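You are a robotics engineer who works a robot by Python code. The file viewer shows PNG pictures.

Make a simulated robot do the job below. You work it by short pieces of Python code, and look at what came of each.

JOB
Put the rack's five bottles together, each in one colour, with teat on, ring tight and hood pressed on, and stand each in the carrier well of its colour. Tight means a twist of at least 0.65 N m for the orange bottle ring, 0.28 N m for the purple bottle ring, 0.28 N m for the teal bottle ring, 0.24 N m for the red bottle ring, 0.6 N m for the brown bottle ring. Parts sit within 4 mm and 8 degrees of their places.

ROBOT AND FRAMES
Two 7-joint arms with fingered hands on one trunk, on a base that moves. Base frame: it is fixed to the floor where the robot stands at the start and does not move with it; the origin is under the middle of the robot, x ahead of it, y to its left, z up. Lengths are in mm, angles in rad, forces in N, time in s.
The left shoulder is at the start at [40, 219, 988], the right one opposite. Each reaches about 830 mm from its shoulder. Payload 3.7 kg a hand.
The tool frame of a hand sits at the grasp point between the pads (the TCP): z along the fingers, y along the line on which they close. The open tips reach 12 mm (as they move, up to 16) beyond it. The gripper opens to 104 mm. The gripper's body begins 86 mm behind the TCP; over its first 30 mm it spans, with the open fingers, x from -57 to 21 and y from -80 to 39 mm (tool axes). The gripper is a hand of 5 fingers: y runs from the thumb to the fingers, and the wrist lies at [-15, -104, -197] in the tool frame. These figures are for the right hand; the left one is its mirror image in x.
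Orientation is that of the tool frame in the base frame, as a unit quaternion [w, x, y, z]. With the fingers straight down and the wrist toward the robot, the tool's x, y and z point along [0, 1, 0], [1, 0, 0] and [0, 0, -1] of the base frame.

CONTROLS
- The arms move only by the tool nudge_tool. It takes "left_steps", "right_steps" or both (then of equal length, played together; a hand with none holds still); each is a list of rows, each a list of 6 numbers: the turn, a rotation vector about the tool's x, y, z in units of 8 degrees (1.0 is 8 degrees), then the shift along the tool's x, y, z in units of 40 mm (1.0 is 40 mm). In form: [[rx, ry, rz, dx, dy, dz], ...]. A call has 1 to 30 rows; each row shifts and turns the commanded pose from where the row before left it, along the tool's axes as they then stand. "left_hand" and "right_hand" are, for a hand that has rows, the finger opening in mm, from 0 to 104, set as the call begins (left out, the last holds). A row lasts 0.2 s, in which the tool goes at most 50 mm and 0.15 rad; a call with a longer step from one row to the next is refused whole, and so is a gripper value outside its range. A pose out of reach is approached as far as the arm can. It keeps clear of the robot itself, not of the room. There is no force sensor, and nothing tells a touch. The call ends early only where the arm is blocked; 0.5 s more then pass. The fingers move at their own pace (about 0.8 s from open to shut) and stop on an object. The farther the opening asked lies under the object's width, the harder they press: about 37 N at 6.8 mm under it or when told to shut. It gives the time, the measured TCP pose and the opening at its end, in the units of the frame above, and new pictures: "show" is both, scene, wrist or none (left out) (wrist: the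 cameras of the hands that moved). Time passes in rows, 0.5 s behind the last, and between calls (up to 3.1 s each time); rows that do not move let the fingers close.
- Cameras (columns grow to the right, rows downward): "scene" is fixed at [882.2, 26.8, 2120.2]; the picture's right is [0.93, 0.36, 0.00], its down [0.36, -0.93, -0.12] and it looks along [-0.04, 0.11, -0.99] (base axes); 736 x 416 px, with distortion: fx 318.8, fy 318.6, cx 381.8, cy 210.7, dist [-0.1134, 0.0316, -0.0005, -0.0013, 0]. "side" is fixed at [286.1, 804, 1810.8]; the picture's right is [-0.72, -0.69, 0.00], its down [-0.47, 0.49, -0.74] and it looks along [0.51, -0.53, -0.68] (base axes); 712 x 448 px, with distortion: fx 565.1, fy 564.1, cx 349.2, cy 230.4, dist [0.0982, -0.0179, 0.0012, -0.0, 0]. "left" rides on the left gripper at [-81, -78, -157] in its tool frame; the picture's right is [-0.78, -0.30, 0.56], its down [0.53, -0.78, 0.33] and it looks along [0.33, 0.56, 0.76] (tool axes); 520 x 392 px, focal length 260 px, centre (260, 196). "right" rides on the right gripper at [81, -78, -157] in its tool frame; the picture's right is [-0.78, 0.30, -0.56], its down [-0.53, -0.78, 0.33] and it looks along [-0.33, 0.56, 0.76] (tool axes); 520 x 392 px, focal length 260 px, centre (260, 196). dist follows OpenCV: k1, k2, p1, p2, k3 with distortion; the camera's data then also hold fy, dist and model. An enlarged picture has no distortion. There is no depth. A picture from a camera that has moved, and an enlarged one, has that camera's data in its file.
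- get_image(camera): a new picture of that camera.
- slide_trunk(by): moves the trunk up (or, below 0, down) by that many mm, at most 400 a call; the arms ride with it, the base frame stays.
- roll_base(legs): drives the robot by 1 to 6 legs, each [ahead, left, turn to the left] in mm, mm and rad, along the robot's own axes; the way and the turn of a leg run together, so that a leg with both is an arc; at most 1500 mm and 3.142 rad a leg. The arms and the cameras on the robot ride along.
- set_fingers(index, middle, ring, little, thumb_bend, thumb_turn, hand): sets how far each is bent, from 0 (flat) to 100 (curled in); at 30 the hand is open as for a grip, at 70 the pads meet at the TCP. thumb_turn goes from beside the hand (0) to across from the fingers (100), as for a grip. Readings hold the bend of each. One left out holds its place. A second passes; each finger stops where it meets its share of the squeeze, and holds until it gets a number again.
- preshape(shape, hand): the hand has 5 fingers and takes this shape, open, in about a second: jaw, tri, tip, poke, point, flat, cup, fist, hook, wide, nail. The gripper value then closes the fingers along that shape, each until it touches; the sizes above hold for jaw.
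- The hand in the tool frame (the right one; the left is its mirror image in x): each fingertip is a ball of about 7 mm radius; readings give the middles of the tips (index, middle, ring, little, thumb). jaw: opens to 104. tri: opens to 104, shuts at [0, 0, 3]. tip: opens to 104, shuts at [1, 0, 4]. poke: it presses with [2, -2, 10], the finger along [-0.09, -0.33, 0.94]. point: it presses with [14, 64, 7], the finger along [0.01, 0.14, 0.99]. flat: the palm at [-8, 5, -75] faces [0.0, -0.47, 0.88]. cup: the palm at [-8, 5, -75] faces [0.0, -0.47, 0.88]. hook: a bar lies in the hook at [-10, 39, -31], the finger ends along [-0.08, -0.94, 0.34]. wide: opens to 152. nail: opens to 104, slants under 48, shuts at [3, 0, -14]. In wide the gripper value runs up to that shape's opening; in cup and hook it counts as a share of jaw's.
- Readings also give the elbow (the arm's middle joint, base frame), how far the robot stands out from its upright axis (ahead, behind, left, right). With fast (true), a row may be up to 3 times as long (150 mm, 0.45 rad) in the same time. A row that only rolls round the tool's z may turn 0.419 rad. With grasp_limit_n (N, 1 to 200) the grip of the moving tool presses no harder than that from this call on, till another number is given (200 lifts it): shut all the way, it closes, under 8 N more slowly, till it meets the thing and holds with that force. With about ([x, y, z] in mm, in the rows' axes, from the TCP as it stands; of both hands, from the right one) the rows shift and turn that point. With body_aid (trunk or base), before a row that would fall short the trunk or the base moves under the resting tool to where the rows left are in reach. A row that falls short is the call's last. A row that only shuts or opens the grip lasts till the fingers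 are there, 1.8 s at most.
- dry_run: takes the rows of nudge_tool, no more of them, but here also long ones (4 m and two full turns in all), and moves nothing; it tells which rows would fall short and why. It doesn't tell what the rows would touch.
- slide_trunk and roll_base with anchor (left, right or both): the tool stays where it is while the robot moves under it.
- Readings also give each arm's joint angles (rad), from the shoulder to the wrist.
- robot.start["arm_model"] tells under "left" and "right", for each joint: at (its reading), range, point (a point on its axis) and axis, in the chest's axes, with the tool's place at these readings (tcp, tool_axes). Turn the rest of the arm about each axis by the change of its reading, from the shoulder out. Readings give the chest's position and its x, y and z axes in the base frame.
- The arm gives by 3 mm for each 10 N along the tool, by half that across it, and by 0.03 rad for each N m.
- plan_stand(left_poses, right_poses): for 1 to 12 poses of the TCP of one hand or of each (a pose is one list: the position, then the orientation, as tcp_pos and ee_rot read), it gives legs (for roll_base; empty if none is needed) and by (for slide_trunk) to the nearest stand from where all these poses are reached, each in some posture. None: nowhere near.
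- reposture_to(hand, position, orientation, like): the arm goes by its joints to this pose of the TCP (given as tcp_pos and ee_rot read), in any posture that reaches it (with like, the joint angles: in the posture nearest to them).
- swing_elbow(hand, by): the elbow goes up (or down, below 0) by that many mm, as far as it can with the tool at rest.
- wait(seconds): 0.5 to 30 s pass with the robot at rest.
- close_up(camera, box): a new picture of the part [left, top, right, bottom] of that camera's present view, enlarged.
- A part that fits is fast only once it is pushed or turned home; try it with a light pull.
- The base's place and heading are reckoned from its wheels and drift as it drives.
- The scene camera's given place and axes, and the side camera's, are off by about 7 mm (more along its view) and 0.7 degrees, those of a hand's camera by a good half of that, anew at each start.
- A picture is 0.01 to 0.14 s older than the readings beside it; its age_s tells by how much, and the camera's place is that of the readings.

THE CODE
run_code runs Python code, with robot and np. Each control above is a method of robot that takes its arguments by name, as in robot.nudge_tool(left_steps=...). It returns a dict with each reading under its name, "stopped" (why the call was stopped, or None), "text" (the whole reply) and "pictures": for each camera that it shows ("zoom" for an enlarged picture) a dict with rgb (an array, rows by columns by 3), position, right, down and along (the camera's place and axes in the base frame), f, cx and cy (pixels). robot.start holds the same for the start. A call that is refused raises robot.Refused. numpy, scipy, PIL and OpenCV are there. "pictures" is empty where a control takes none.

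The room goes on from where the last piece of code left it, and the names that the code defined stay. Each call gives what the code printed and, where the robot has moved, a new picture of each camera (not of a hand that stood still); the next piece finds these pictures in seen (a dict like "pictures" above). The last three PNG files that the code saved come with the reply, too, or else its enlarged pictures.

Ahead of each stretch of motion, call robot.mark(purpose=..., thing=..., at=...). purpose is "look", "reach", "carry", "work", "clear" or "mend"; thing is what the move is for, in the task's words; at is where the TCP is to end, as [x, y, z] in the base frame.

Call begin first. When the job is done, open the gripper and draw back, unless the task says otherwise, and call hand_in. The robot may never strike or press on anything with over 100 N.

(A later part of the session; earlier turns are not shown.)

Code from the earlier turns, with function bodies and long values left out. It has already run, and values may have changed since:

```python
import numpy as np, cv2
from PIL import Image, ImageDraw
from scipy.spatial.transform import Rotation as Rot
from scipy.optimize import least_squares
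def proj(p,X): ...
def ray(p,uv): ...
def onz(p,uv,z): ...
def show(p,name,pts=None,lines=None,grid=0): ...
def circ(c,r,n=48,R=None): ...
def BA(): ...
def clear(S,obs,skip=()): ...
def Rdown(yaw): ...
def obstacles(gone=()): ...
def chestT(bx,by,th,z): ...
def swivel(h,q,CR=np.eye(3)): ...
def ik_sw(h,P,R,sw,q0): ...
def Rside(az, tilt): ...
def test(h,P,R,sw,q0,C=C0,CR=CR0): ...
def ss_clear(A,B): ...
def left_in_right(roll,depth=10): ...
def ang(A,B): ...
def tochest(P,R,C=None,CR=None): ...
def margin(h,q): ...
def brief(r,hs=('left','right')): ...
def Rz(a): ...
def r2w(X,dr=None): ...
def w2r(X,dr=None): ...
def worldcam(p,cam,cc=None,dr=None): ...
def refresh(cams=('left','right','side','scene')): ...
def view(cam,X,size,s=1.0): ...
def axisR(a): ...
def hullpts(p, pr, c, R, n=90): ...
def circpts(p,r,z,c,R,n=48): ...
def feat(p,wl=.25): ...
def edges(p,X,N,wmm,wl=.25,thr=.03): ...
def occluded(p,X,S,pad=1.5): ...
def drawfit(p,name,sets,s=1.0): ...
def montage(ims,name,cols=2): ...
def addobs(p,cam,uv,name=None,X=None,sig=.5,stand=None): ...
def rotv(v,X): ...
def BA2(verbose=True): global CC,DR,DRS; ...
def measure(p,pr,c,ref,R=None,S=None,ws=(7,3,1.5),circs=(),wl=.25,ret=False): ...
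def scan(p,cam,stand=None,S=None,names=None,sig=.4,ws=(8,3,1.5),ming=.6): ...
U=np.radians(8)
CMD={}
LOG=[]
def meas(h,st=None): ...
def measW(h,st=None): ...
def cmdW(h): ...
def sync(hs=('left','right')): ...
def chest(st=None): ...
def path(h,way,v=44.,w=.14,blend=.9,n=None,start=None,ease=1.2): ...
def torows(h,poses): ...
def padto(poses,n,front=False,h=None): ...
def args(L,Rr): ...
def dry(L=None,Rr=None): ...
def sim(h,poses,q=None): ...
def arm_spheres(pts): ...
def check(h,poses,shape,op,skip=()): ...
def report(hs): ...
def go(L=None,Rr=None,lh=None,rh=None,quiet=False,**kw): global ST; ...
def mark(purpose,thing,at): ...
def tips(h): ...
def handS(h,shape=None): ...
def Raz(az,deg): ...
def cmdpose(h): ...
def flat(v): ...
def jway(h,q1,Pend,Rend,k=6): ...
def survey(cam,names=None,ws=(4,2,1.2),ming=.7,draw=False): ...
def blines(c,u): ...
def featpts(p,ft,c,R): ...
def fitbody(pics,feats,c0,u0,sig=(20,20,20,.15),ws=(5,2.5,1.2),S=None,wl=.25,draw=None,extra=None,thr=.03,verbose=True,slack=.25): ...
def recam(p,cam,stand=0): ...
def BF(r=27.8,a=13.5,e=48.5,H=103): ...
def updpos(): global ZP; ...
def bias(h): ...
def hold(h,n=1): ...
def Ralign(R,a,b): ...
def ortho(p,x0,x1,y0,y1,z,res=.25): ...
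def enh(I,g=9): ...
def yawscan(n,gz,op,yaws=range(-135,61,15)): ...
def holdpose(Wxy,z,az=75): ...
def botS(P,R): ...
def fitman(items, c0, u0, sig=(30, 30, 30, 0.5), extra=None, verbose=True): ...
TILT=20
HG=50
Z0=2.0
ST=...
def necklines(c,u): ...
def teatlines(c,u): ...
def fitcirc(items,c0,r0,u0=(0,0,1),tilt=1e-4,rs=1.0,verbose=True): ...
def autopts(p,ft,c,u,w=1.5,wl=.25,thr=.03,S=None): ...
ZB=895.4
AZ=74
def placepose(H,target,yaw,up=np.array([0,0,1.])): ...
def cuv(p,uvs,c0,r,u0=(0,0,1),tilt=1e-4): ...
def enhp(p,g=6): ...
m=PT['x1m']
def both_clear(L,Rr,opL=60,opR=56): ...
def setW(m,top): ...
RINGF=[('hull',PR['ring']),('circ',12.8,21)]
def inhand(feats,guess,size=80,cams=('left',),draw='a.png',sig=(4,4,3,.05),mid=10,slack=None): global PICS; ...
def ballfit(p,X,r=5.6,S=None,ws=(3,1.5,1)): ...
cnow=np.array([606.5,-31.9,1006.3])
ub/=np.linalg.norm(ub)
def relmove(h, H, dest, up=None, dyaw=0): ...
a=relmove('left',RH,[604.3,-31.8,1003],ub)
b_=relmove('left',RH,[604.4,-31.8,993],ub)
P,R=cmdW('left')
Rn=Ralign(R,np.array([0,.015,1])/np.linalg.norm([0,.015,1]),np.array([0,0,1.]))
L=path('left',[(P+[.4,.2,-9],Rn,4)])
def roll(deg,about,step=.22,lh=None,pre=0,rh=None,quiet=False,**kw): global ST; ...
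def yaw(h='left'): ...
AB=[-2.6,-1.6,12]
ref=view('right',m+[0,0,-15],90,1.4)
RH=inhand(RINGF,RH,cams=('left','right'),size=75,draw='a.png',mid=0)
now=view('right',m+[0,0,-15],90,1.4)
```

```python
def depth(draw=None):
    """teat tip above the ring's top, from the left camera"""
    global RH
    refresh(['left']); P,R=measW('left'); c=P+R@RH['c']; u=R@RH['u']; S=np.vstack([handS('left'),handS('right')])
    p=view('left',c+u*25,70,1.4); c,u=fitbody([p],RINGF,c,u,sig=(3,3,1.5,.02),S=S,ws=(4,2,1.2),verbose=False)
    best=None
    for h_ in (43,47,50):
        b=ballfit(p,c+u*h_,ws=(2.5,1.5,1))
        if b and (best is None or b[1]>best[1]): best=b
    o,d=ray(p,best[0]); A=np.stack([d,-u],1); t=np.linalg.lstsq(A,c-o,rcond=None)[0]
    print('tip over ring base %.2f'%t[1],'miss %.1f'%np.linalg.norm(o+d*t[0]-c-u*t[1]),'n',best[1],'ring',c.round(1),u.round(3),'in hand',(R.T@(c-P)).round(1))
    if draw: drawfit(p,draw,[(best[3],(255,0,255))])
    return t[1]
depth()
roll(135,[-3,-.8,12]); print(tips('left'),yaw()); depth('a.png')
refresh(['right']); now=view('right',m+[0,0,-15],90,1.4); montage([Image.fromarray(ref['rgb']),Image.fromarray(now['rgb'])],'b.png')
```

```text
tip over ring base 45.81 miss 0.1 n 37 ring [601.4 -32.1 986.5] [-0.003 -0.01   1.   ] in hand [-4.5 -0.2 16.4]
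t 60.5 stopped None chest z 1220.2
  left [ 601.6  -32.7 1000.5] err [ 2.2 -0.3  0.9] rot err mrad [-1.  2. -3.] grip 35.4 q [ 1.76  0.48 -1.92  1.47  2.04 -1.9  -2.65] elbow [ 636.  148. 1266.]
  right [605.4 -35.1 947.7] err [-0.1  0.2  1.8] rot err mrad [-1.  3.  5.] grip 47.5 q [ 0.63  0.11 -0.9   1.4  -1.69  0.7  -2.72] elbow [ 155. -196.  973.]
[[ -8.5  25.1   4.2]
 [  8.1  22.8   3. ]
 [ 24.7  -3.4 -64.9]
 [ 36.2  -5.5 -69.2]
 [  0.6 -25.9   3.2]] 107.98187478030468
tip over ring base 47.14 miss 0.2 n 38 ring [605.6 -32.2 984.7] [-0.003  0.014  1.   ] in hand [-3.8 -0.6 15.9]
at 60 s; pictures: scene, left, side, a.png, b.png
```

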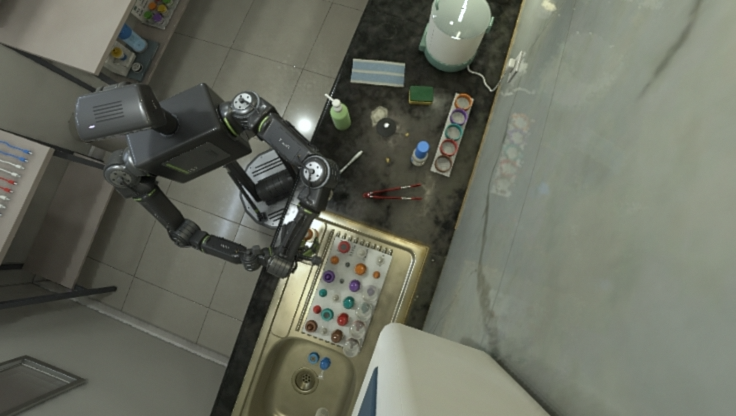

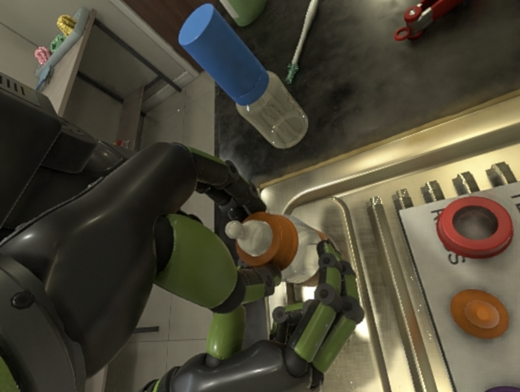

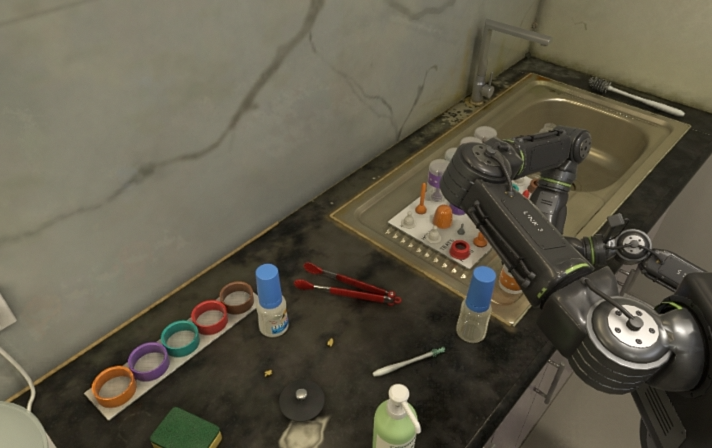

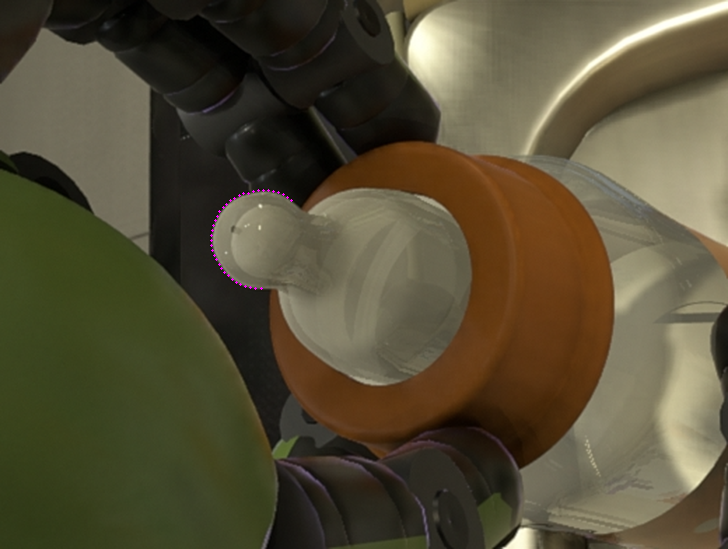

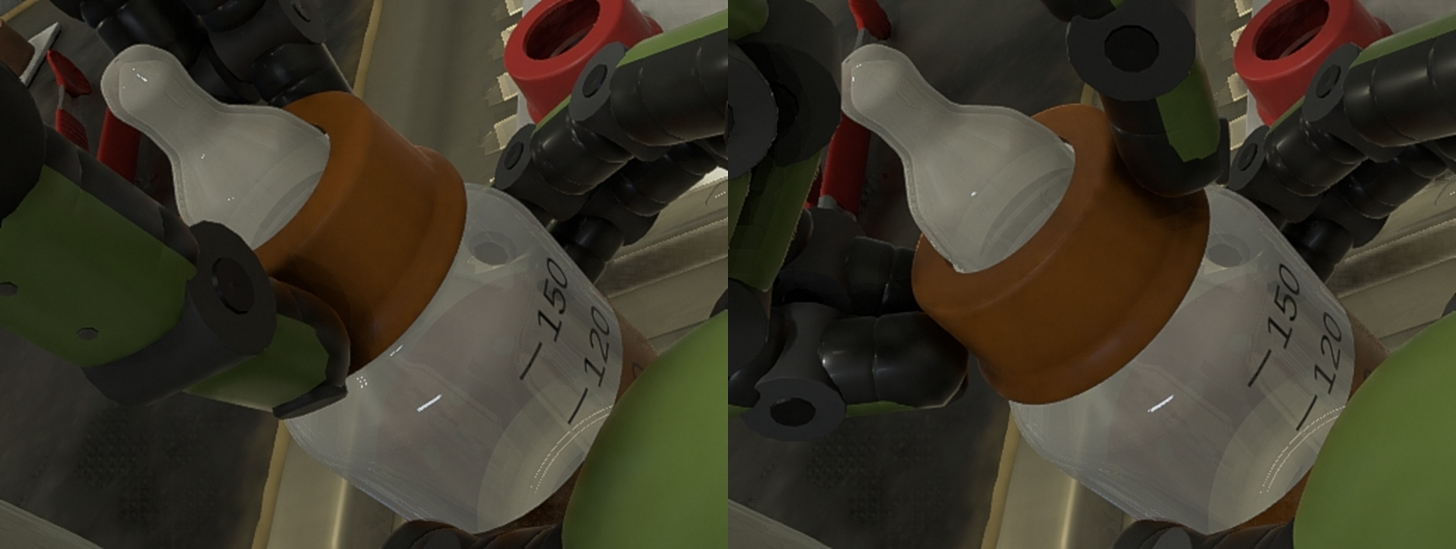

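```python
def rollposes(P,R,deg,step=.4):
    a=np.radians(deg); n=max(1,int(np.ceil(abs(a)/step+(1 if abs(a)>2*step else 0)))); w=np.ones(n)
    if n>2: w[0]=w[-1]=.5
    return [(P.copy(),R@Rz(x)) for x in np.cumsum(w/w.sum()*a)]
P,R=cmdW('left'); Pc=np.array([604.2,-32.2,999.6]); Rc=Rdown(yaw())
L=[(P,R),(Pc,Rc)]+rollposes(Pc,Rc,-268,.36)
both_clear(L,None,58)
mark('work','orange ring',Pc); go(L,hold('right'),lh=58,rh=0,grasp_limit_n=20); print(yaw(),tips('right'))
refresh(); S=np.vstack([handS('left'),handS('right')])
pics=[view(cam,[604,-32,1000],80,1.4) for cam in ('left','right')]
c,u=fitbody(pics,RINGF,[604,-32.2,984.5],[0,0,1],sig=(4,4,3,.03),S=S,draw='a.png',ws=(4,2,1.2),slack=.7)
P,R=measW('left'); print('in hand',R.T@(c-P))
```

```text
between hands min 16 at 9
t 65.2 stopped None chest z 1219.7
  left [ 604.7  -31.8 1000.5] err [0.5 0.4 0.9] rot err mrad [ 2. -4. -1.] grip 58.7 q [ 1.84  0.6  -1.96  2.08  1.28 -1.79  2.51] elbow [ 643.  188. 1284.]
  right [605.3 -34.4 947.7] err [-0.2  0.9  1.8] rot err mrad [-0.  5.  7.] grip 43.6 q [ 0.64  0.11 -0.9   1.4  -1.69  0.7  -2.72] elbow [ 157. -198.  975.]
15.981874780304695 [[  8.9  28.    4.2]
 [ -8.3  29.3   3.7]
 [-25.   -4.1 -65.1]
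 [-36.9  -5.7 -70.6]
 [ -0.5 -33.8   2.7]]
fit [603.2 -32.7 984. ] axis [-0.007, 0.008, 1.0] sd [0.5 0.5 0.4] [0.4 0.4] feat(pic,j,n,good,bias) [(0, 0, 104, 95, 0.01), (0, 1, 34, 30, -0.04), (1, 0, 61, 51, 0.0), (1, 1, 31, 23, -0.03)]
in hand [-0.548 -1.779 16.53 ]
at 65 s; pictures: scene, right, left, side, a.png
```

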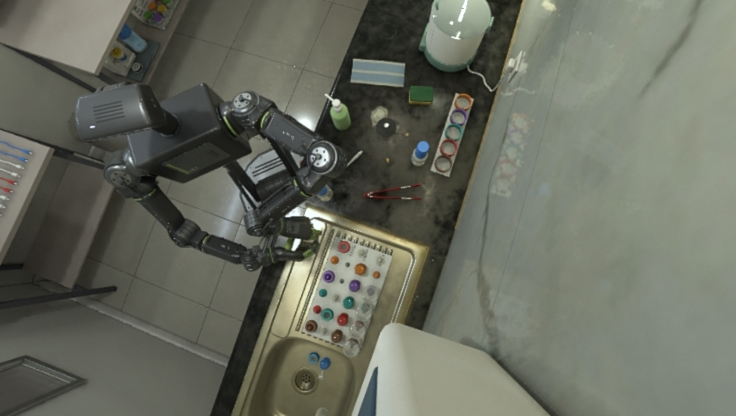

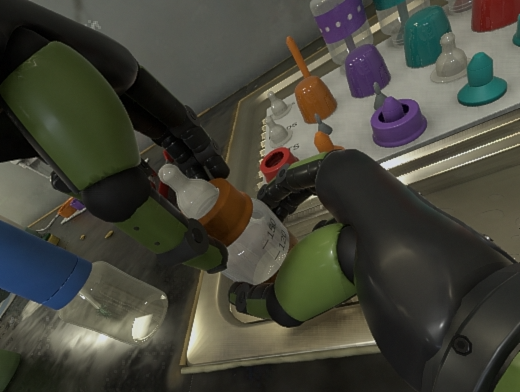

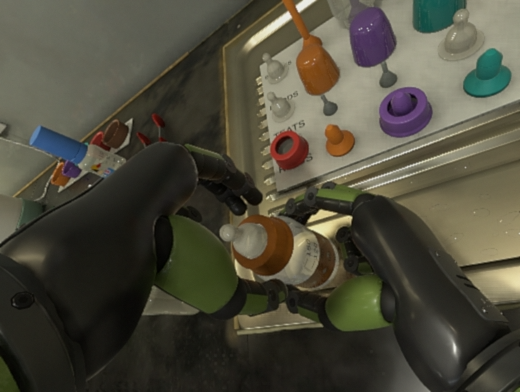

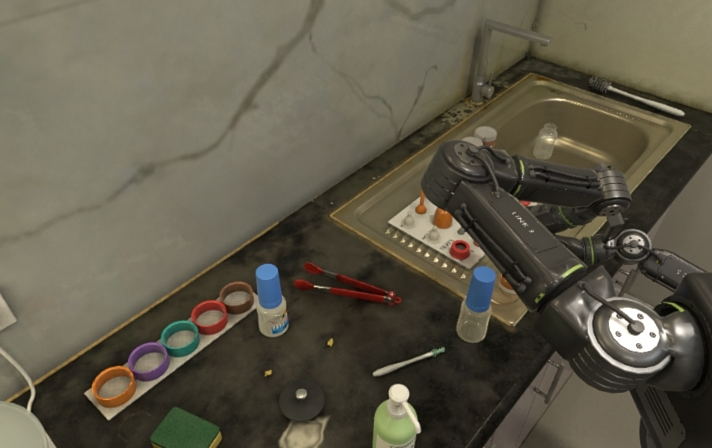

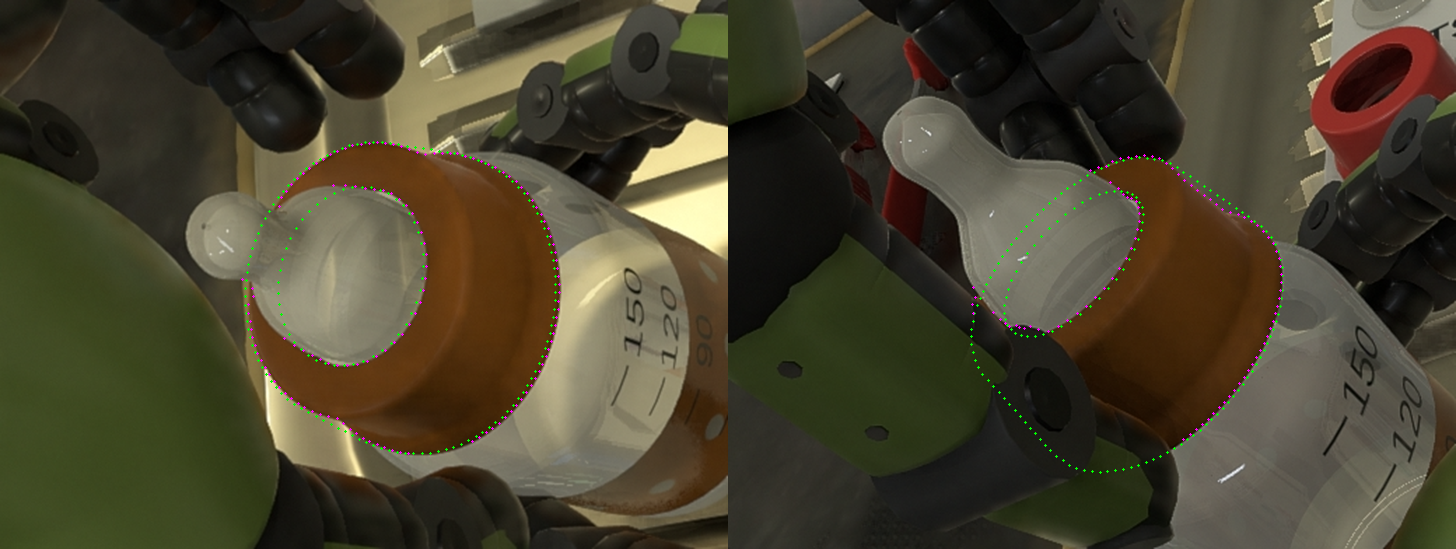

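```python
def roll(deg,about,step=.22,lh=None,pre=0,dz=0,quiet=False,**kw):
    """turn the left tool about its z through the point about; deg>0 is clockwise from above"""
    global ST
    a=np.radians(deg); n=max(1,int(np.ceil(abs(a)/step+(1 if abs(a)>2*step else 0)))); w=np.ones(n)
    if n>2: w[0]=w[-1]=.5
    w=w/w.sum()*a; rows=[[0,0,0,0,0,0]]*pre+([[0,0,0,0,0,dz/40]] if dz else [])+[[0,0,float(x/U),0,0,0] for x in w]
    if lh is not None: kw['left_hand']=float(lh)
    ST=robot.nudge_tool(left_steps=rows,about=[float(x) for x in about],**kw); LOG.append(ST)
    P,R=CMD['left']; ab=np.array(about,float); R2=R@Rz(a); CMD['left']=(P+R@ab-R2@ab+R[:,2]*dz,R2)
    if ST['stopped'] or 'short' in ST['text']: print('!!',[l for l in ST['text'].split('\n') if 'short' in l or 'stop' in l or 'block' in l])
    if not quiet: report(['left','right'])
RH={'c':R.T@(c-P),'u':R.T@u}; AB=[-.8,-1.2,12]
ref=view('right',m+[0,0,-15],90,1.4)
roll(135,AB,lh=0,pre=1,dz=1.5,grasp_limit_n=14); print(tips('left')[[0,1,4]],yaw()); depth()
refresh(['right']); now=view('right',m+[0,0,-15],90,1.4); montage([Image.fromarray(ref['rgb']),Image.fromarray(now['rgb'])],'b.png')
```

```text
t 69.5 stopped None chest z 1222.3
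  left [602.8 -33.5 999.7] err [-0.6  1.3  1.6] rot err mrad [0. 2. 1.] grip 35.4 q [ 1.82  1.08 -1.97  1.92  2.01 -0.82 -0.66] elbow [ 652.  337. 1257.]
  right [605.6 -34.8 947.9] err [0.1 0.5 2. ] rot err mrad [-1.  3.  5.] grip 43.3 q [ 0.63  0.11 -0.9   1.4  -1.69  0.7  -2.73] elbow [ 158. -196.  973.]
[[ -9.4  23.3   3.5]
 [  8.6  23.7   2.8]
 [ -0.3 -27.1   2.6]] -119.0181252196953
tip over ring base 48.74 miss 0.0 n 36 ring [603.9 -28.9 985.5] [-0.001 -0.009  1.   ] in hand [-1.2 -4.5 14.2]
at 70 s; pictures: scene, left, side, b.png
```

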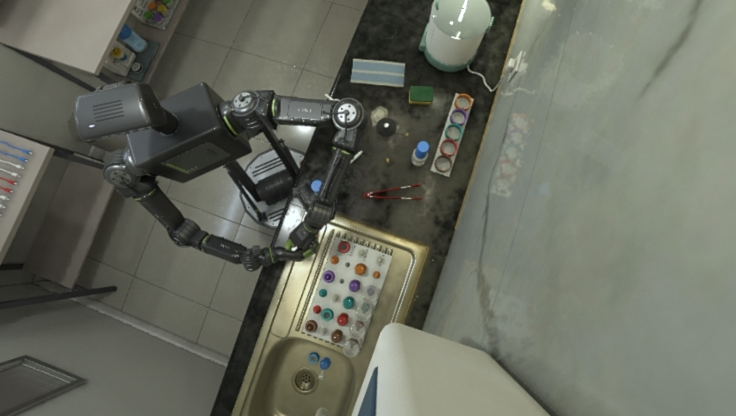

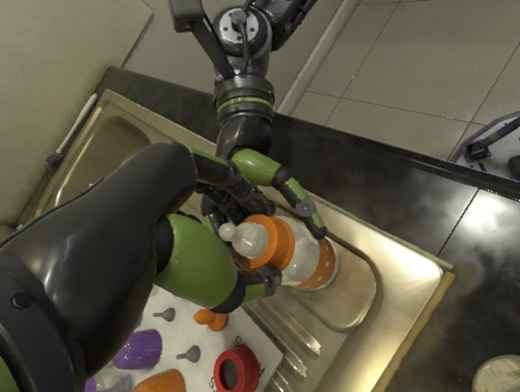

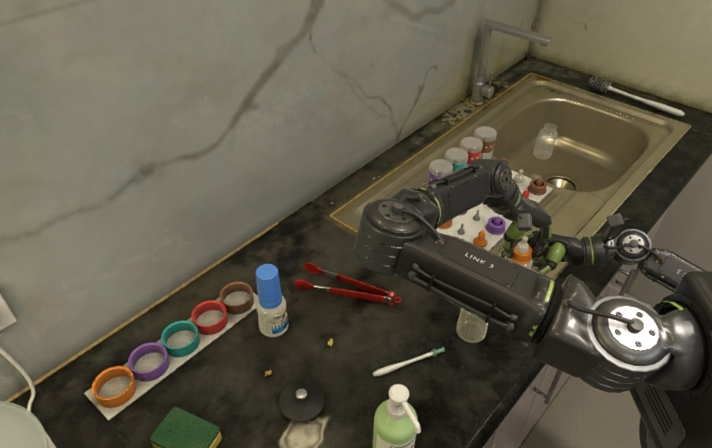

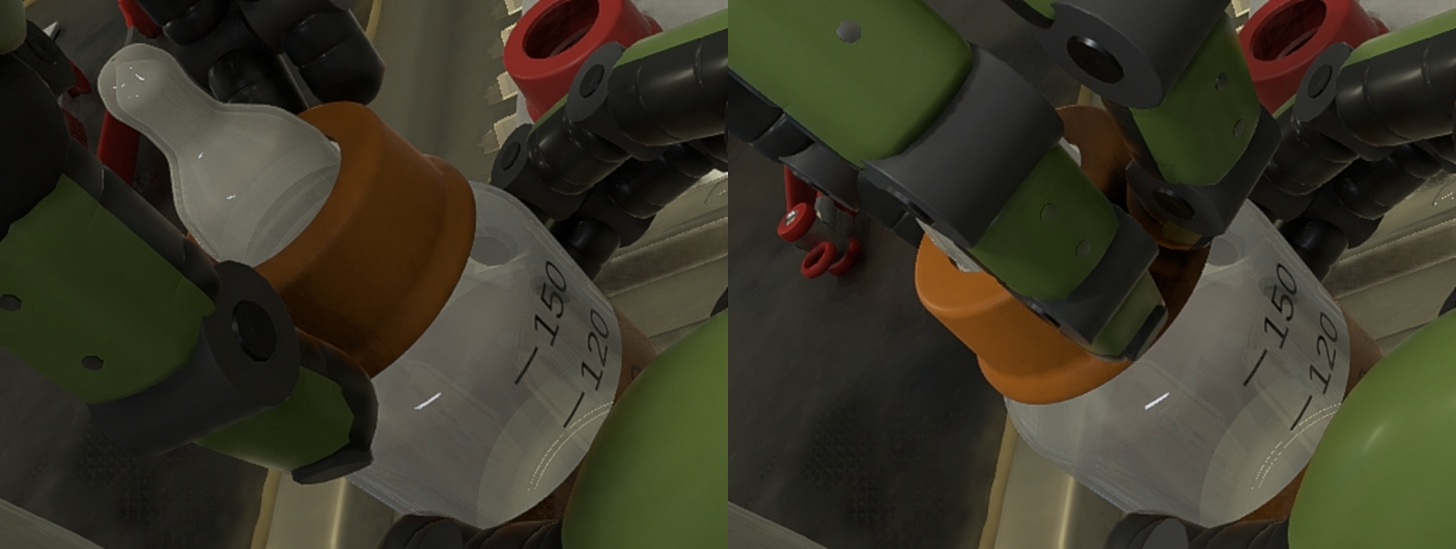

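```python
roll(133,[-1,-2,12],dz=1.); print(tips('left')[[0,1,4]],yaw()); depth()
refresh(['right']); now=view('right',m+[0,0,-15],90,1.4); montage([Image.fromarray(ref['rgb']),Image.fromarray(now['rgb'])],'b.png')
```

```text
t 72.6 stopped None chest z 1219.9
  left [ 604.4  -30.8 1000.5] err [2.5 0.2 3.4] rot err mrad [-2. -0.  3.] grip 22.7 q [ 1.74  0.49 -1.89  1.45  2.04 -1.93 -2.66] elbow [ 639.  152. 1262.]
  right [602.9 -34.  949.8] err [-2.6  1.3  3.9] rot err mrad [-1. -3.  4.] grip 42.4 q [ 0.63  0.11 -0.9   1.41 -1.7   0.7  -2.72] elbow [ 153. -197.  974.]
[[ -7.8   8.4   1. ]
 [  9.4  19.6   3. ]
 [ -9.7 -11.4   1.2]] 107.98187478030472
tip over ring base 50.41 miss 1.3 n 24 ring [605.5 -34.1 983.2] [-0.017 -0.008  1.   ] in hand [-0.  -3.5 17.3]
at 73 s; pictures: scene, left, side, b.png
```

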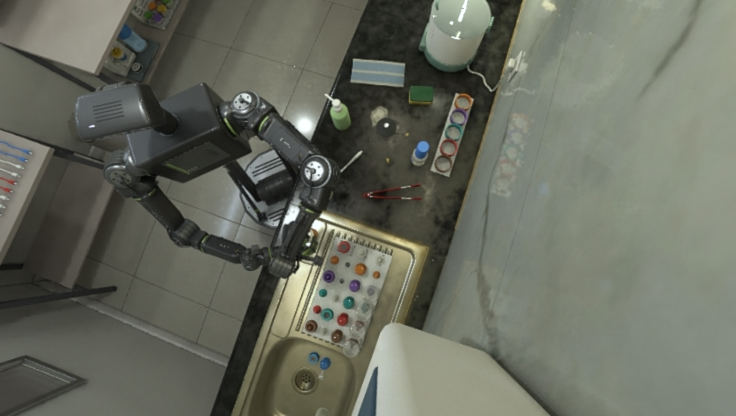

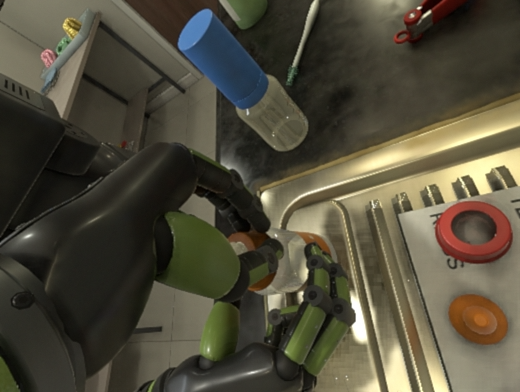

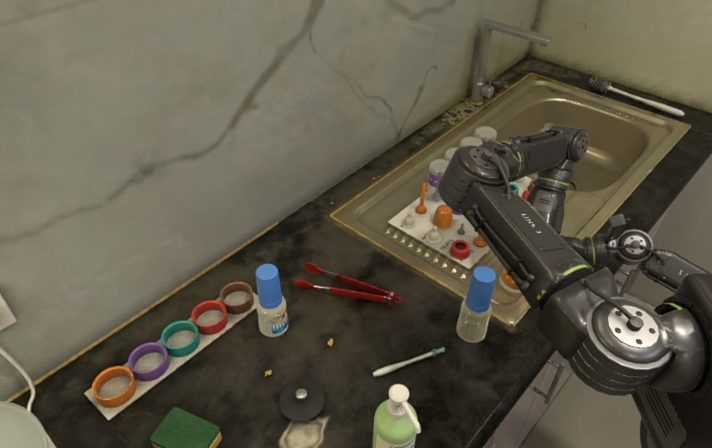

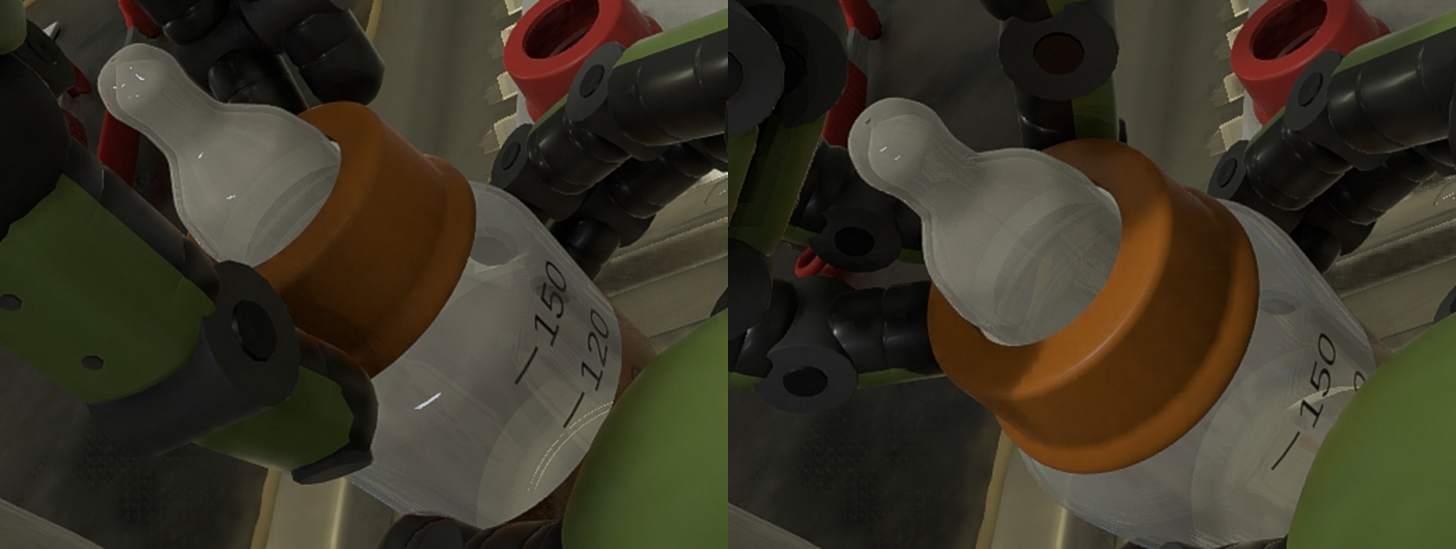

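```python
mark('mend','orange bottle',cmdW('left')[0])
refresh(); pr=view('right',[600,-48,985],110,1.8); show(pr,'a.png',grid=100)
print(tips('right')[[0,1,4]])
br=ballfit(pr,onz(now,(895-728,143),1028),ws=(3,1.5,1)); print(br[:3])
S=np.vstack([handS('left'),handS('right')])
best=None
for d in (8,14,20):
    u0=np.array([-.28*d,-.96*d,90.]); u0/=np.linalg.norm(u0); c0=np.array([604,-33,897])+u0*86
    c,u=fitbody([pr],RINGF,c0,u0,sig=(8,8,3,.1),S=None,ws=(6,3,1.5,1),draw='b.png')
```

```text
[[  8.3  23.7   3.2]
 [ -8.2  27.2   3.2]
 [ -1.7 -37.1   2.8]]
(array([206.693, 237.339]), 26, 36)
fit [598.8 -40.8 984.1] axis [-0.106, -0.187, 0.977] sd [1.1 0.7 0.7] [1.6 1.8] feat(pic,j,n,good,bias) [(0, 0, 45, 19, 0.2), (0, 1, 17, 12, 0.07)]
fit [596.6 -44.7 984.8] axis [-0.136, -0.145, 0.98] sd [0.8 0.6 0.6] [1.1 1.3] feat(pic,j,n,good,bias) [(0, 0, 44, 27, 0.01), (0, 1, 19, 11, 0.13)]
fit [596.1 -54.3 982.5] axis [-0.096, -0.215, 0.972] sd [1.1 0.6 0.9] [1.1 1.5] feat(pic,j,n,good,bias) [(0, 0, 37, 24, 0.05), (0, 1, 11, 10, 0.01)]
at 73 s; pictures: a.png, b.png
```

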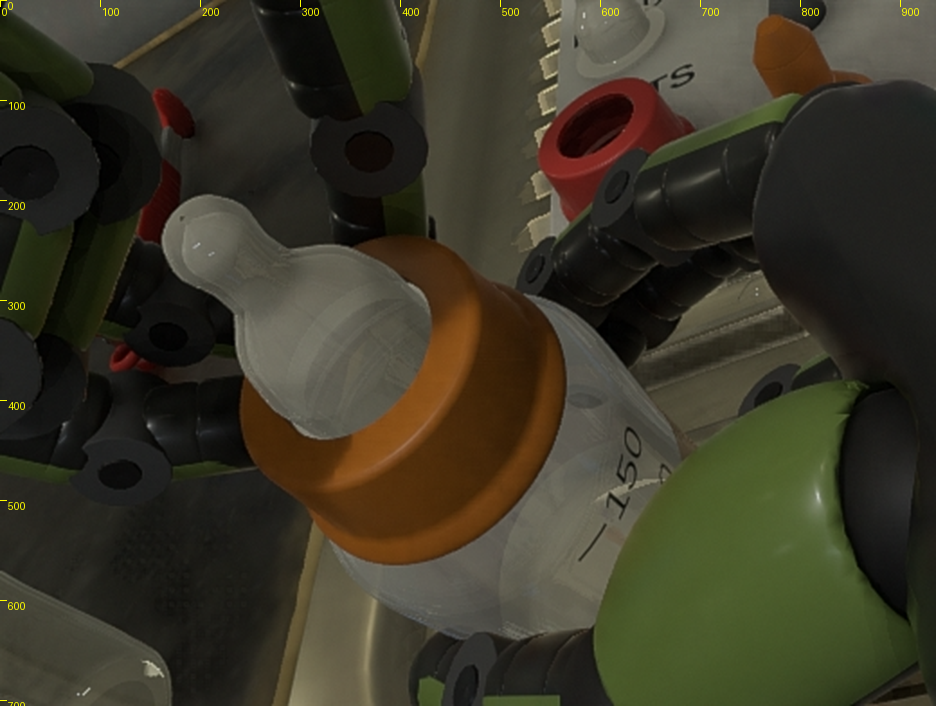

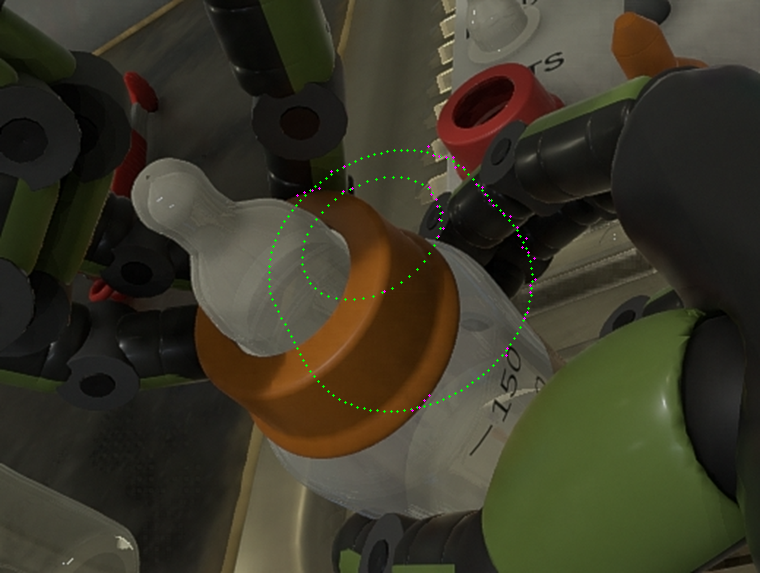

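```python
u0=np.array([-.15,-.08,1.]); u0/=np.linalg.norm(u0)
c,u=fitman([(pr,12.8,21,[(432,310),(420,360),(385,410),(330,438),(285,425),(405,278)]),(pr,23,2,[(565,380),(555,440),(510,510),(440,555),(390,563),(335,545),(550,325)]),(pr,19.6,20.3,[(240,410),(255,460),(400,235),(445,250)])],[590,-40,985],u0)
S=np.vstack([handS('left'),handS('right')]); pl=view('left',c-u*30,130,1.4)
c,u=fitbody([pr],RINGF,c,u,sig=(4,4,3,.05),S=None,ws=(2,1.2),draw='b.png')
o,d=ray(pr,br[0]); t=np.linalg.lstsq(np.stack([d,-u],1),c-o,rcond=None)[0]; print('tip',t[1],np.linalg.norm(o+d*t[0]-c-u*t[1]))
base=c-u*85; print('base',base,np.degrees(np.arccos(u[2])))
show(pl,'a.png',lines=blines(base,u)+[circ(c+u*2,23,R=axisR(u))])
```

```text
manual fit [589.3 -42.8 985.3] [-0.145 -0.083  0.986] res [0.3, -0.3, -0.2, -0.1, 0.3, -0.1, 0.0, 0.4, 0.4, -0.0, -0.3, -0.1, -0.3, 0.2, -0.3, 0.2, -0.5]
fit [589.7 -42.5 985.3] axis [-0.164, -0.098, 0.982] sd [0.3 0.4 0.3] [0.6 0.5] feat(pic,j,n,good,bias) [(0, 0, 102, 90, 0.02), (0, 1, 31, 29, -0.04)]
tip 49.959853202556005 0.041528482152858474
base [603.658 -34.103 901.9  ] 11.027551731225998
at 73 s; pictures: b.png, a.png
```

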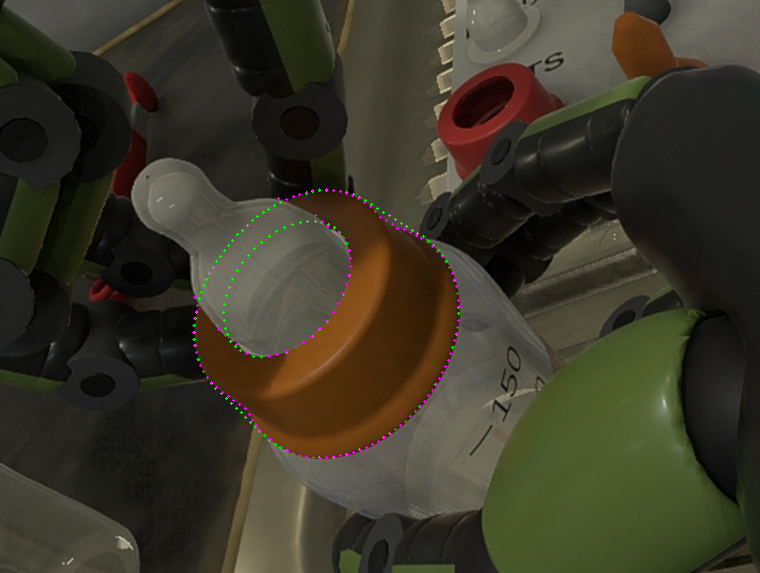

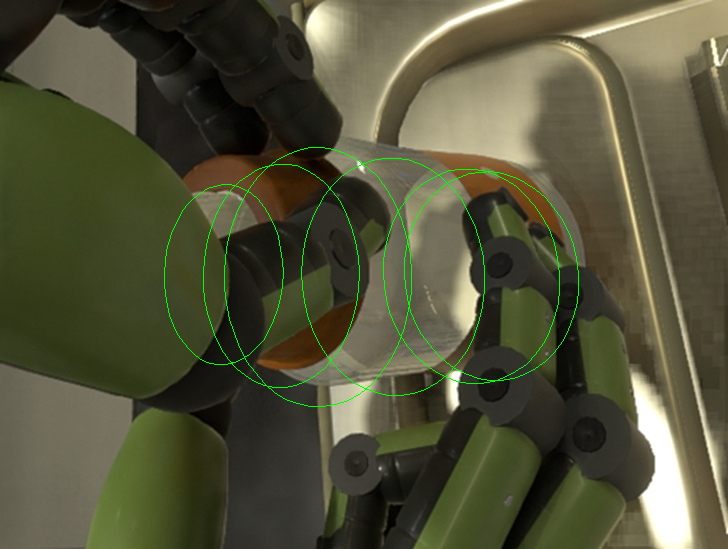

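```python
print(ST['left_bend'],ST['right_bend'])
P,R=cmdW('left'); Pc=np.array([604,-33,999.0]); Rc=Rdown(yaw())
L=[(P,R),(P,R),(Pc,Rc)]+rollposes(Pc,Rc,-190,.36)
mark('mend','orange bottle',Pc); go(L[:3],hold('right',3),lh=66,rh=68); print(tips('right')[[0,1,4]],tips('left')[[0,1,4]])
refresh(); S=np.vstack([handS('left'),handS('right')])
pics=[view(cam,[604,-32,1000],80,1.4) for cam in ('left','right')]
c,u=fitbody(pics,RINGF,[604,-33,981.5],[0,0,1],sig=(6,6,3,.03),S=S,draw='a.png',ws=(6,3,1.2),slack=.7)
P,R=measW('left'); print('in hand',R.T@(c-P)); P,R=measW('right'); print('in right',R.T@(c-u*(85.5-HG)-P))
```

```text
[71.0, 62.0, 100.0, 100.0, 62.0, 97.0] [58.0, 55.0, 100.0, 100.0, 53.0, 100.0]
t 74.3 stopped None chest z 1220.4
  left [601.4 -32.2 999.8] err [-2.6  0.8  0.8] rot err mrad [ 1.  4. -1.] grip 65.3 q [ 1.74  0.48 -1.89  1.44  2.04 -1.93 -2.66] elbow [ 636.  151. 1260.]
  right [605.3 -34.  946.8] err [-0.2  1.3  0.9] rot err mrad [-1.  3.  3.] grip 66.1 q [ 0.63  0.11 -0.9   1.4  -1.7   0.7  -2.71] elbow [ 156. -199.  970.]
[[  8.7  39.5   4.1]
 [ -9.7  40.8   3.7]
 [  0.9 -41.7   3.5]] [[ -8.7  40.4   4.2]
 [  9.   40.5   4.3]
 [ -0.2 -41.3   2.8]]
fit [609.3 -41.  981.7] axis [-0.005, -0.004, 1.0] sd [0.5 0.5 0.5] [0.4 0.4] feat(pic,j,n,good,bias) [(0, 0, 99, 75, 0.09), (0, 1, 33, 29, -0.02), (1, 0, 86, 76, 0.02), (1, 1, 31, 29, -0.05)]
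in hand [ -4.798 -10.838  18.041]
in right [-2.43   5.815 -4.976]
at 74 s; pictures: scene, right, left, side, a.png
```

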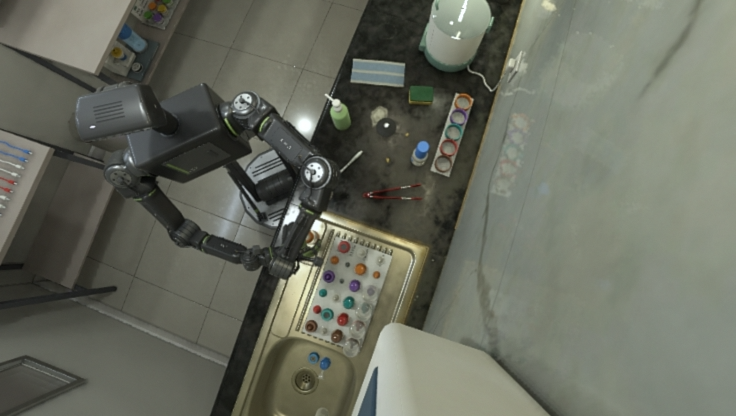

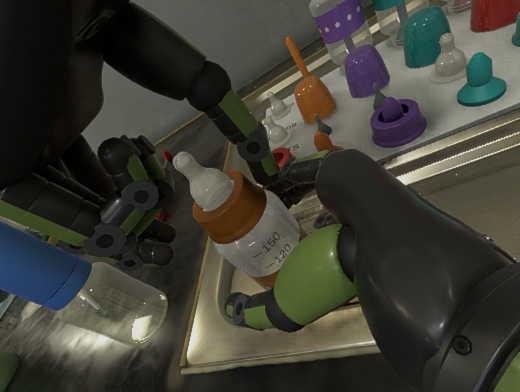

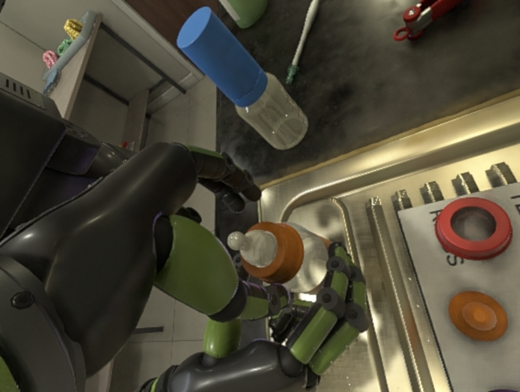

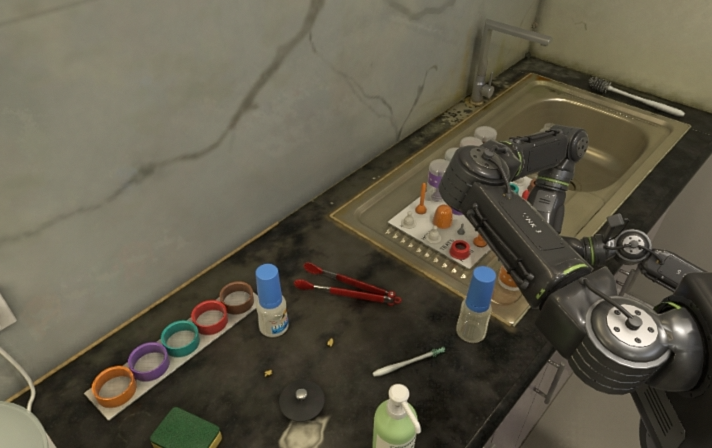

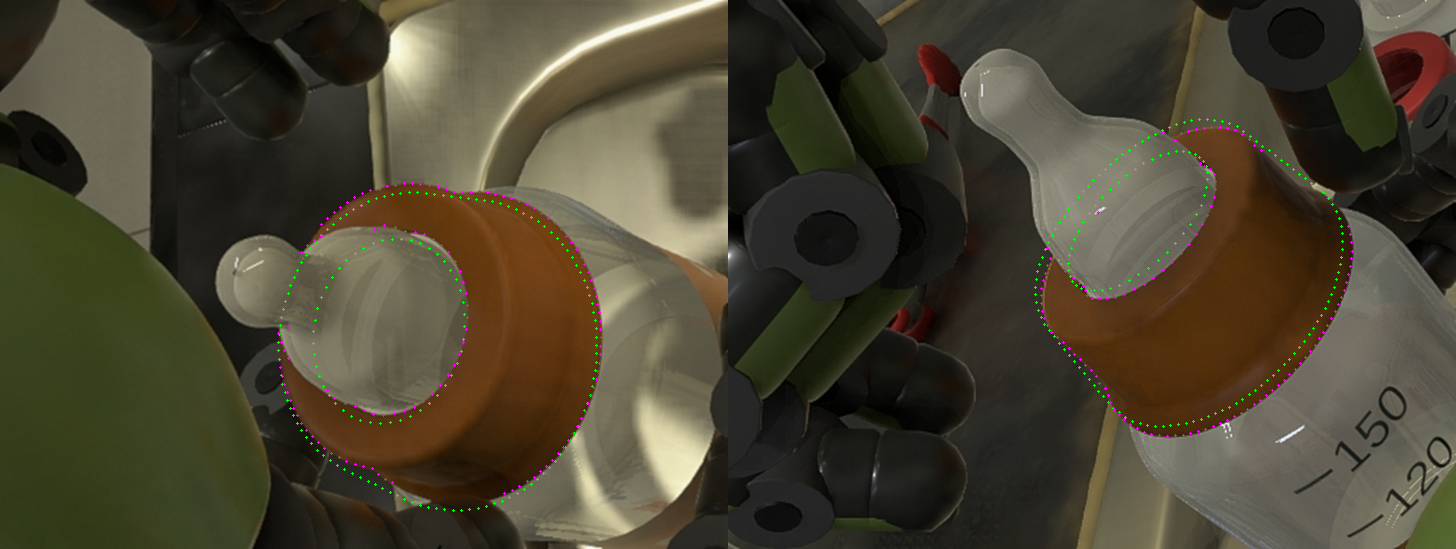

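```python
cW=np.array([609.0,-40.6,ZB]); Rg=Rside(AZ,TILT); G=cW+[0,0,HG]-Rg[:,2]*Z0-bias('right')*[1,1,0]
Pc=np.r_[cW[:2]+[.3,.3],998.0]; Rc=Rdown(yaw())
L=[(Pc,Rc)]+rollposes(Pc,Rc,-190,.36)
go(L,path('right',[(G,Rg,6)])); print(yaw())
go(None,hold('right'),rh=0,grasp_limit_n=28); print(tips('right')[[0,1,4]])
refresh(); S=np.vstack([handS('left'),handS('right')])
pics=[view(cam,cW+[0,0,105],80,1.4) for cam in ('left','right')]
c,u=fitbody(pics,RINGF,cW+[0,0,86],[0,0,1],sig=(6,6,3,.03),S=S,draw='a.png',ws=(4,2,1.2),slack=.7)
P,R=measW('left'); print('in hand',R.T@(c-P)); RH={'c':R.T@(c-P),'u':R.T@u}; P,R=measW('right'); print('in right',R.T@(c-u*(85.5-HG)-P))
BOXES=[[90,40,270,176],[0,150,180,286],[240,0,420,136],[350,30,520,158],[40,250,220,386]]
def snap(cam='right'):
    return [worldcam(robot.close_up(camera=cam,box=b)['pictures']['zoom'],cam) for b in BOXES]
def shift6(A,B,verbose=False):
    """pose change of the right tool between two snaps, from the still background (world axes: mrad, mm)"""
    D=[]; S=np.vstack([handS('left'),handS('right'),[[*cW[:2],z,32] for z in range(900,1040,15)]])
    for a,b in zip(A,B):
        g0=cv2.cvtColor(a['rgb'],cv2.COLOR_RGB2GRAY); g1=cv2.cvtColor(b['rgb'],cv2.COLOR_RGB2GRAY)
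        g0=cv2.GaussianBlur(g0,(0,0),1); g1=cv2.GaussianBlur(g1,(0,0),1); g1=np.clip(g1*(np.median(g0)/max(1,np.median(g1))),0,255).astype(np.uint8)
        p0=cv2.goodFeaturesToTrack(g0,60,.03,12)
        if p0 is None: continue
        p1,st,_=cv2.calcOpticalFlowPyrLK(g0,g1,p0,None,winSize=(25,25),maxLevel=3); p2,st2,_=cv2.calcOpticalFlowPyrLK(g1,g0,p1,None,winSize=(25,25),maxLevel=3)
        ok=(st[:,0]>0)&(np.linalg.norm(p2-p0,axis=2)[:,0]<.3); X=[]
        for uv in p0[:,0]:
            o,d=ray(a,uv); t=min((918-o[2])/d[2] if d[2]<-.01 else 1e4,(1110-o[0])/d[0] if d[0]>.01 else 1e4,1500); X.append(o+d*t)
        X=np.array(X); ok&=~occluded(a,X,S,8)
        if ok.any(): D.append((a,X[ok],p1[ok,0]))
    T=measW('right')[0]
    def f(x):
        Rx=Rot.from_rotvec(x[:3]/1000).as_matrix()
        return np.concatenate([(proj(a,(X-T-x[3:])@Rx+T)-uv).ravel() for a,X,uv in D])
    s=least_squares(f,np.zeros(6),loss='cauchy',f_scale=2.); s=least_squares(f,s.x,loss='cauchy',f_scale=.3)
    if verbose: print('n',len(s.fun)//2,'median res %.2f'%np.median(np.abs(s.fun)))
    return s.x
A0=snap(); print(shift6(A0,snap(),True))
```

```text
t 77.4 stopped None chest z 1218.7
  left [608.9 -40.8 999.4] err [-0.4 -0.5  1.4] rot err mrad [-1.  6.  5.] grip 65.3 q [ 1.89  1.05 -2.03  2.23  1.   -0.96  1.11] elbow [ 652.  327. 1266.]
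  right [609.4 -42.  945.8] err [ 0.7  1.7 -0.3] rot err mrad [-2.  4.  1.] grip 66.1 q [ 0.65  0.1  -0.88  1.37 -1.66  0.71 -2.75] elbow [ 157. -198.  975.]
-62.01812521969533
t 78.9 stopped None chest z 1218.7
  right [609.6 -41.9 945.9] err [ 0.9  1.8 -0.2] rot err mrad [-1.  3.  2.] grip 42.7 q [ 0.65  0.1  -0.88  1.37 -1.66  0.71 -2.75] elbow [ 157. -198.  975.]
[[  7.9  31.2   4.4]
 [ -9.1  31.1   3.9]
 [ -1.  -30.9   2.8]]
fit [609.  -40.9 981.7] axis [0.012, 0.001, 1.0] sd [0.4 0.5 0.4] [0.3 0.4] feat(pic,j,n,good,bias) [(0, 0, 110, 103, 0.08), (0, 1, 33, 29, -0.03), (1, 0, 102, 82, -0.03), (1, 1, 32, 26, 0.01)]
in hand [-0.197 -0.396 16.744]
in right [ 0.489 -1.184  0.591]
n 5 median res 0.00
[-1.159  3.474 -1.32   0.22   0.663  1.538]
at 79 s; pictures: scene, right, left, side, a.png
```

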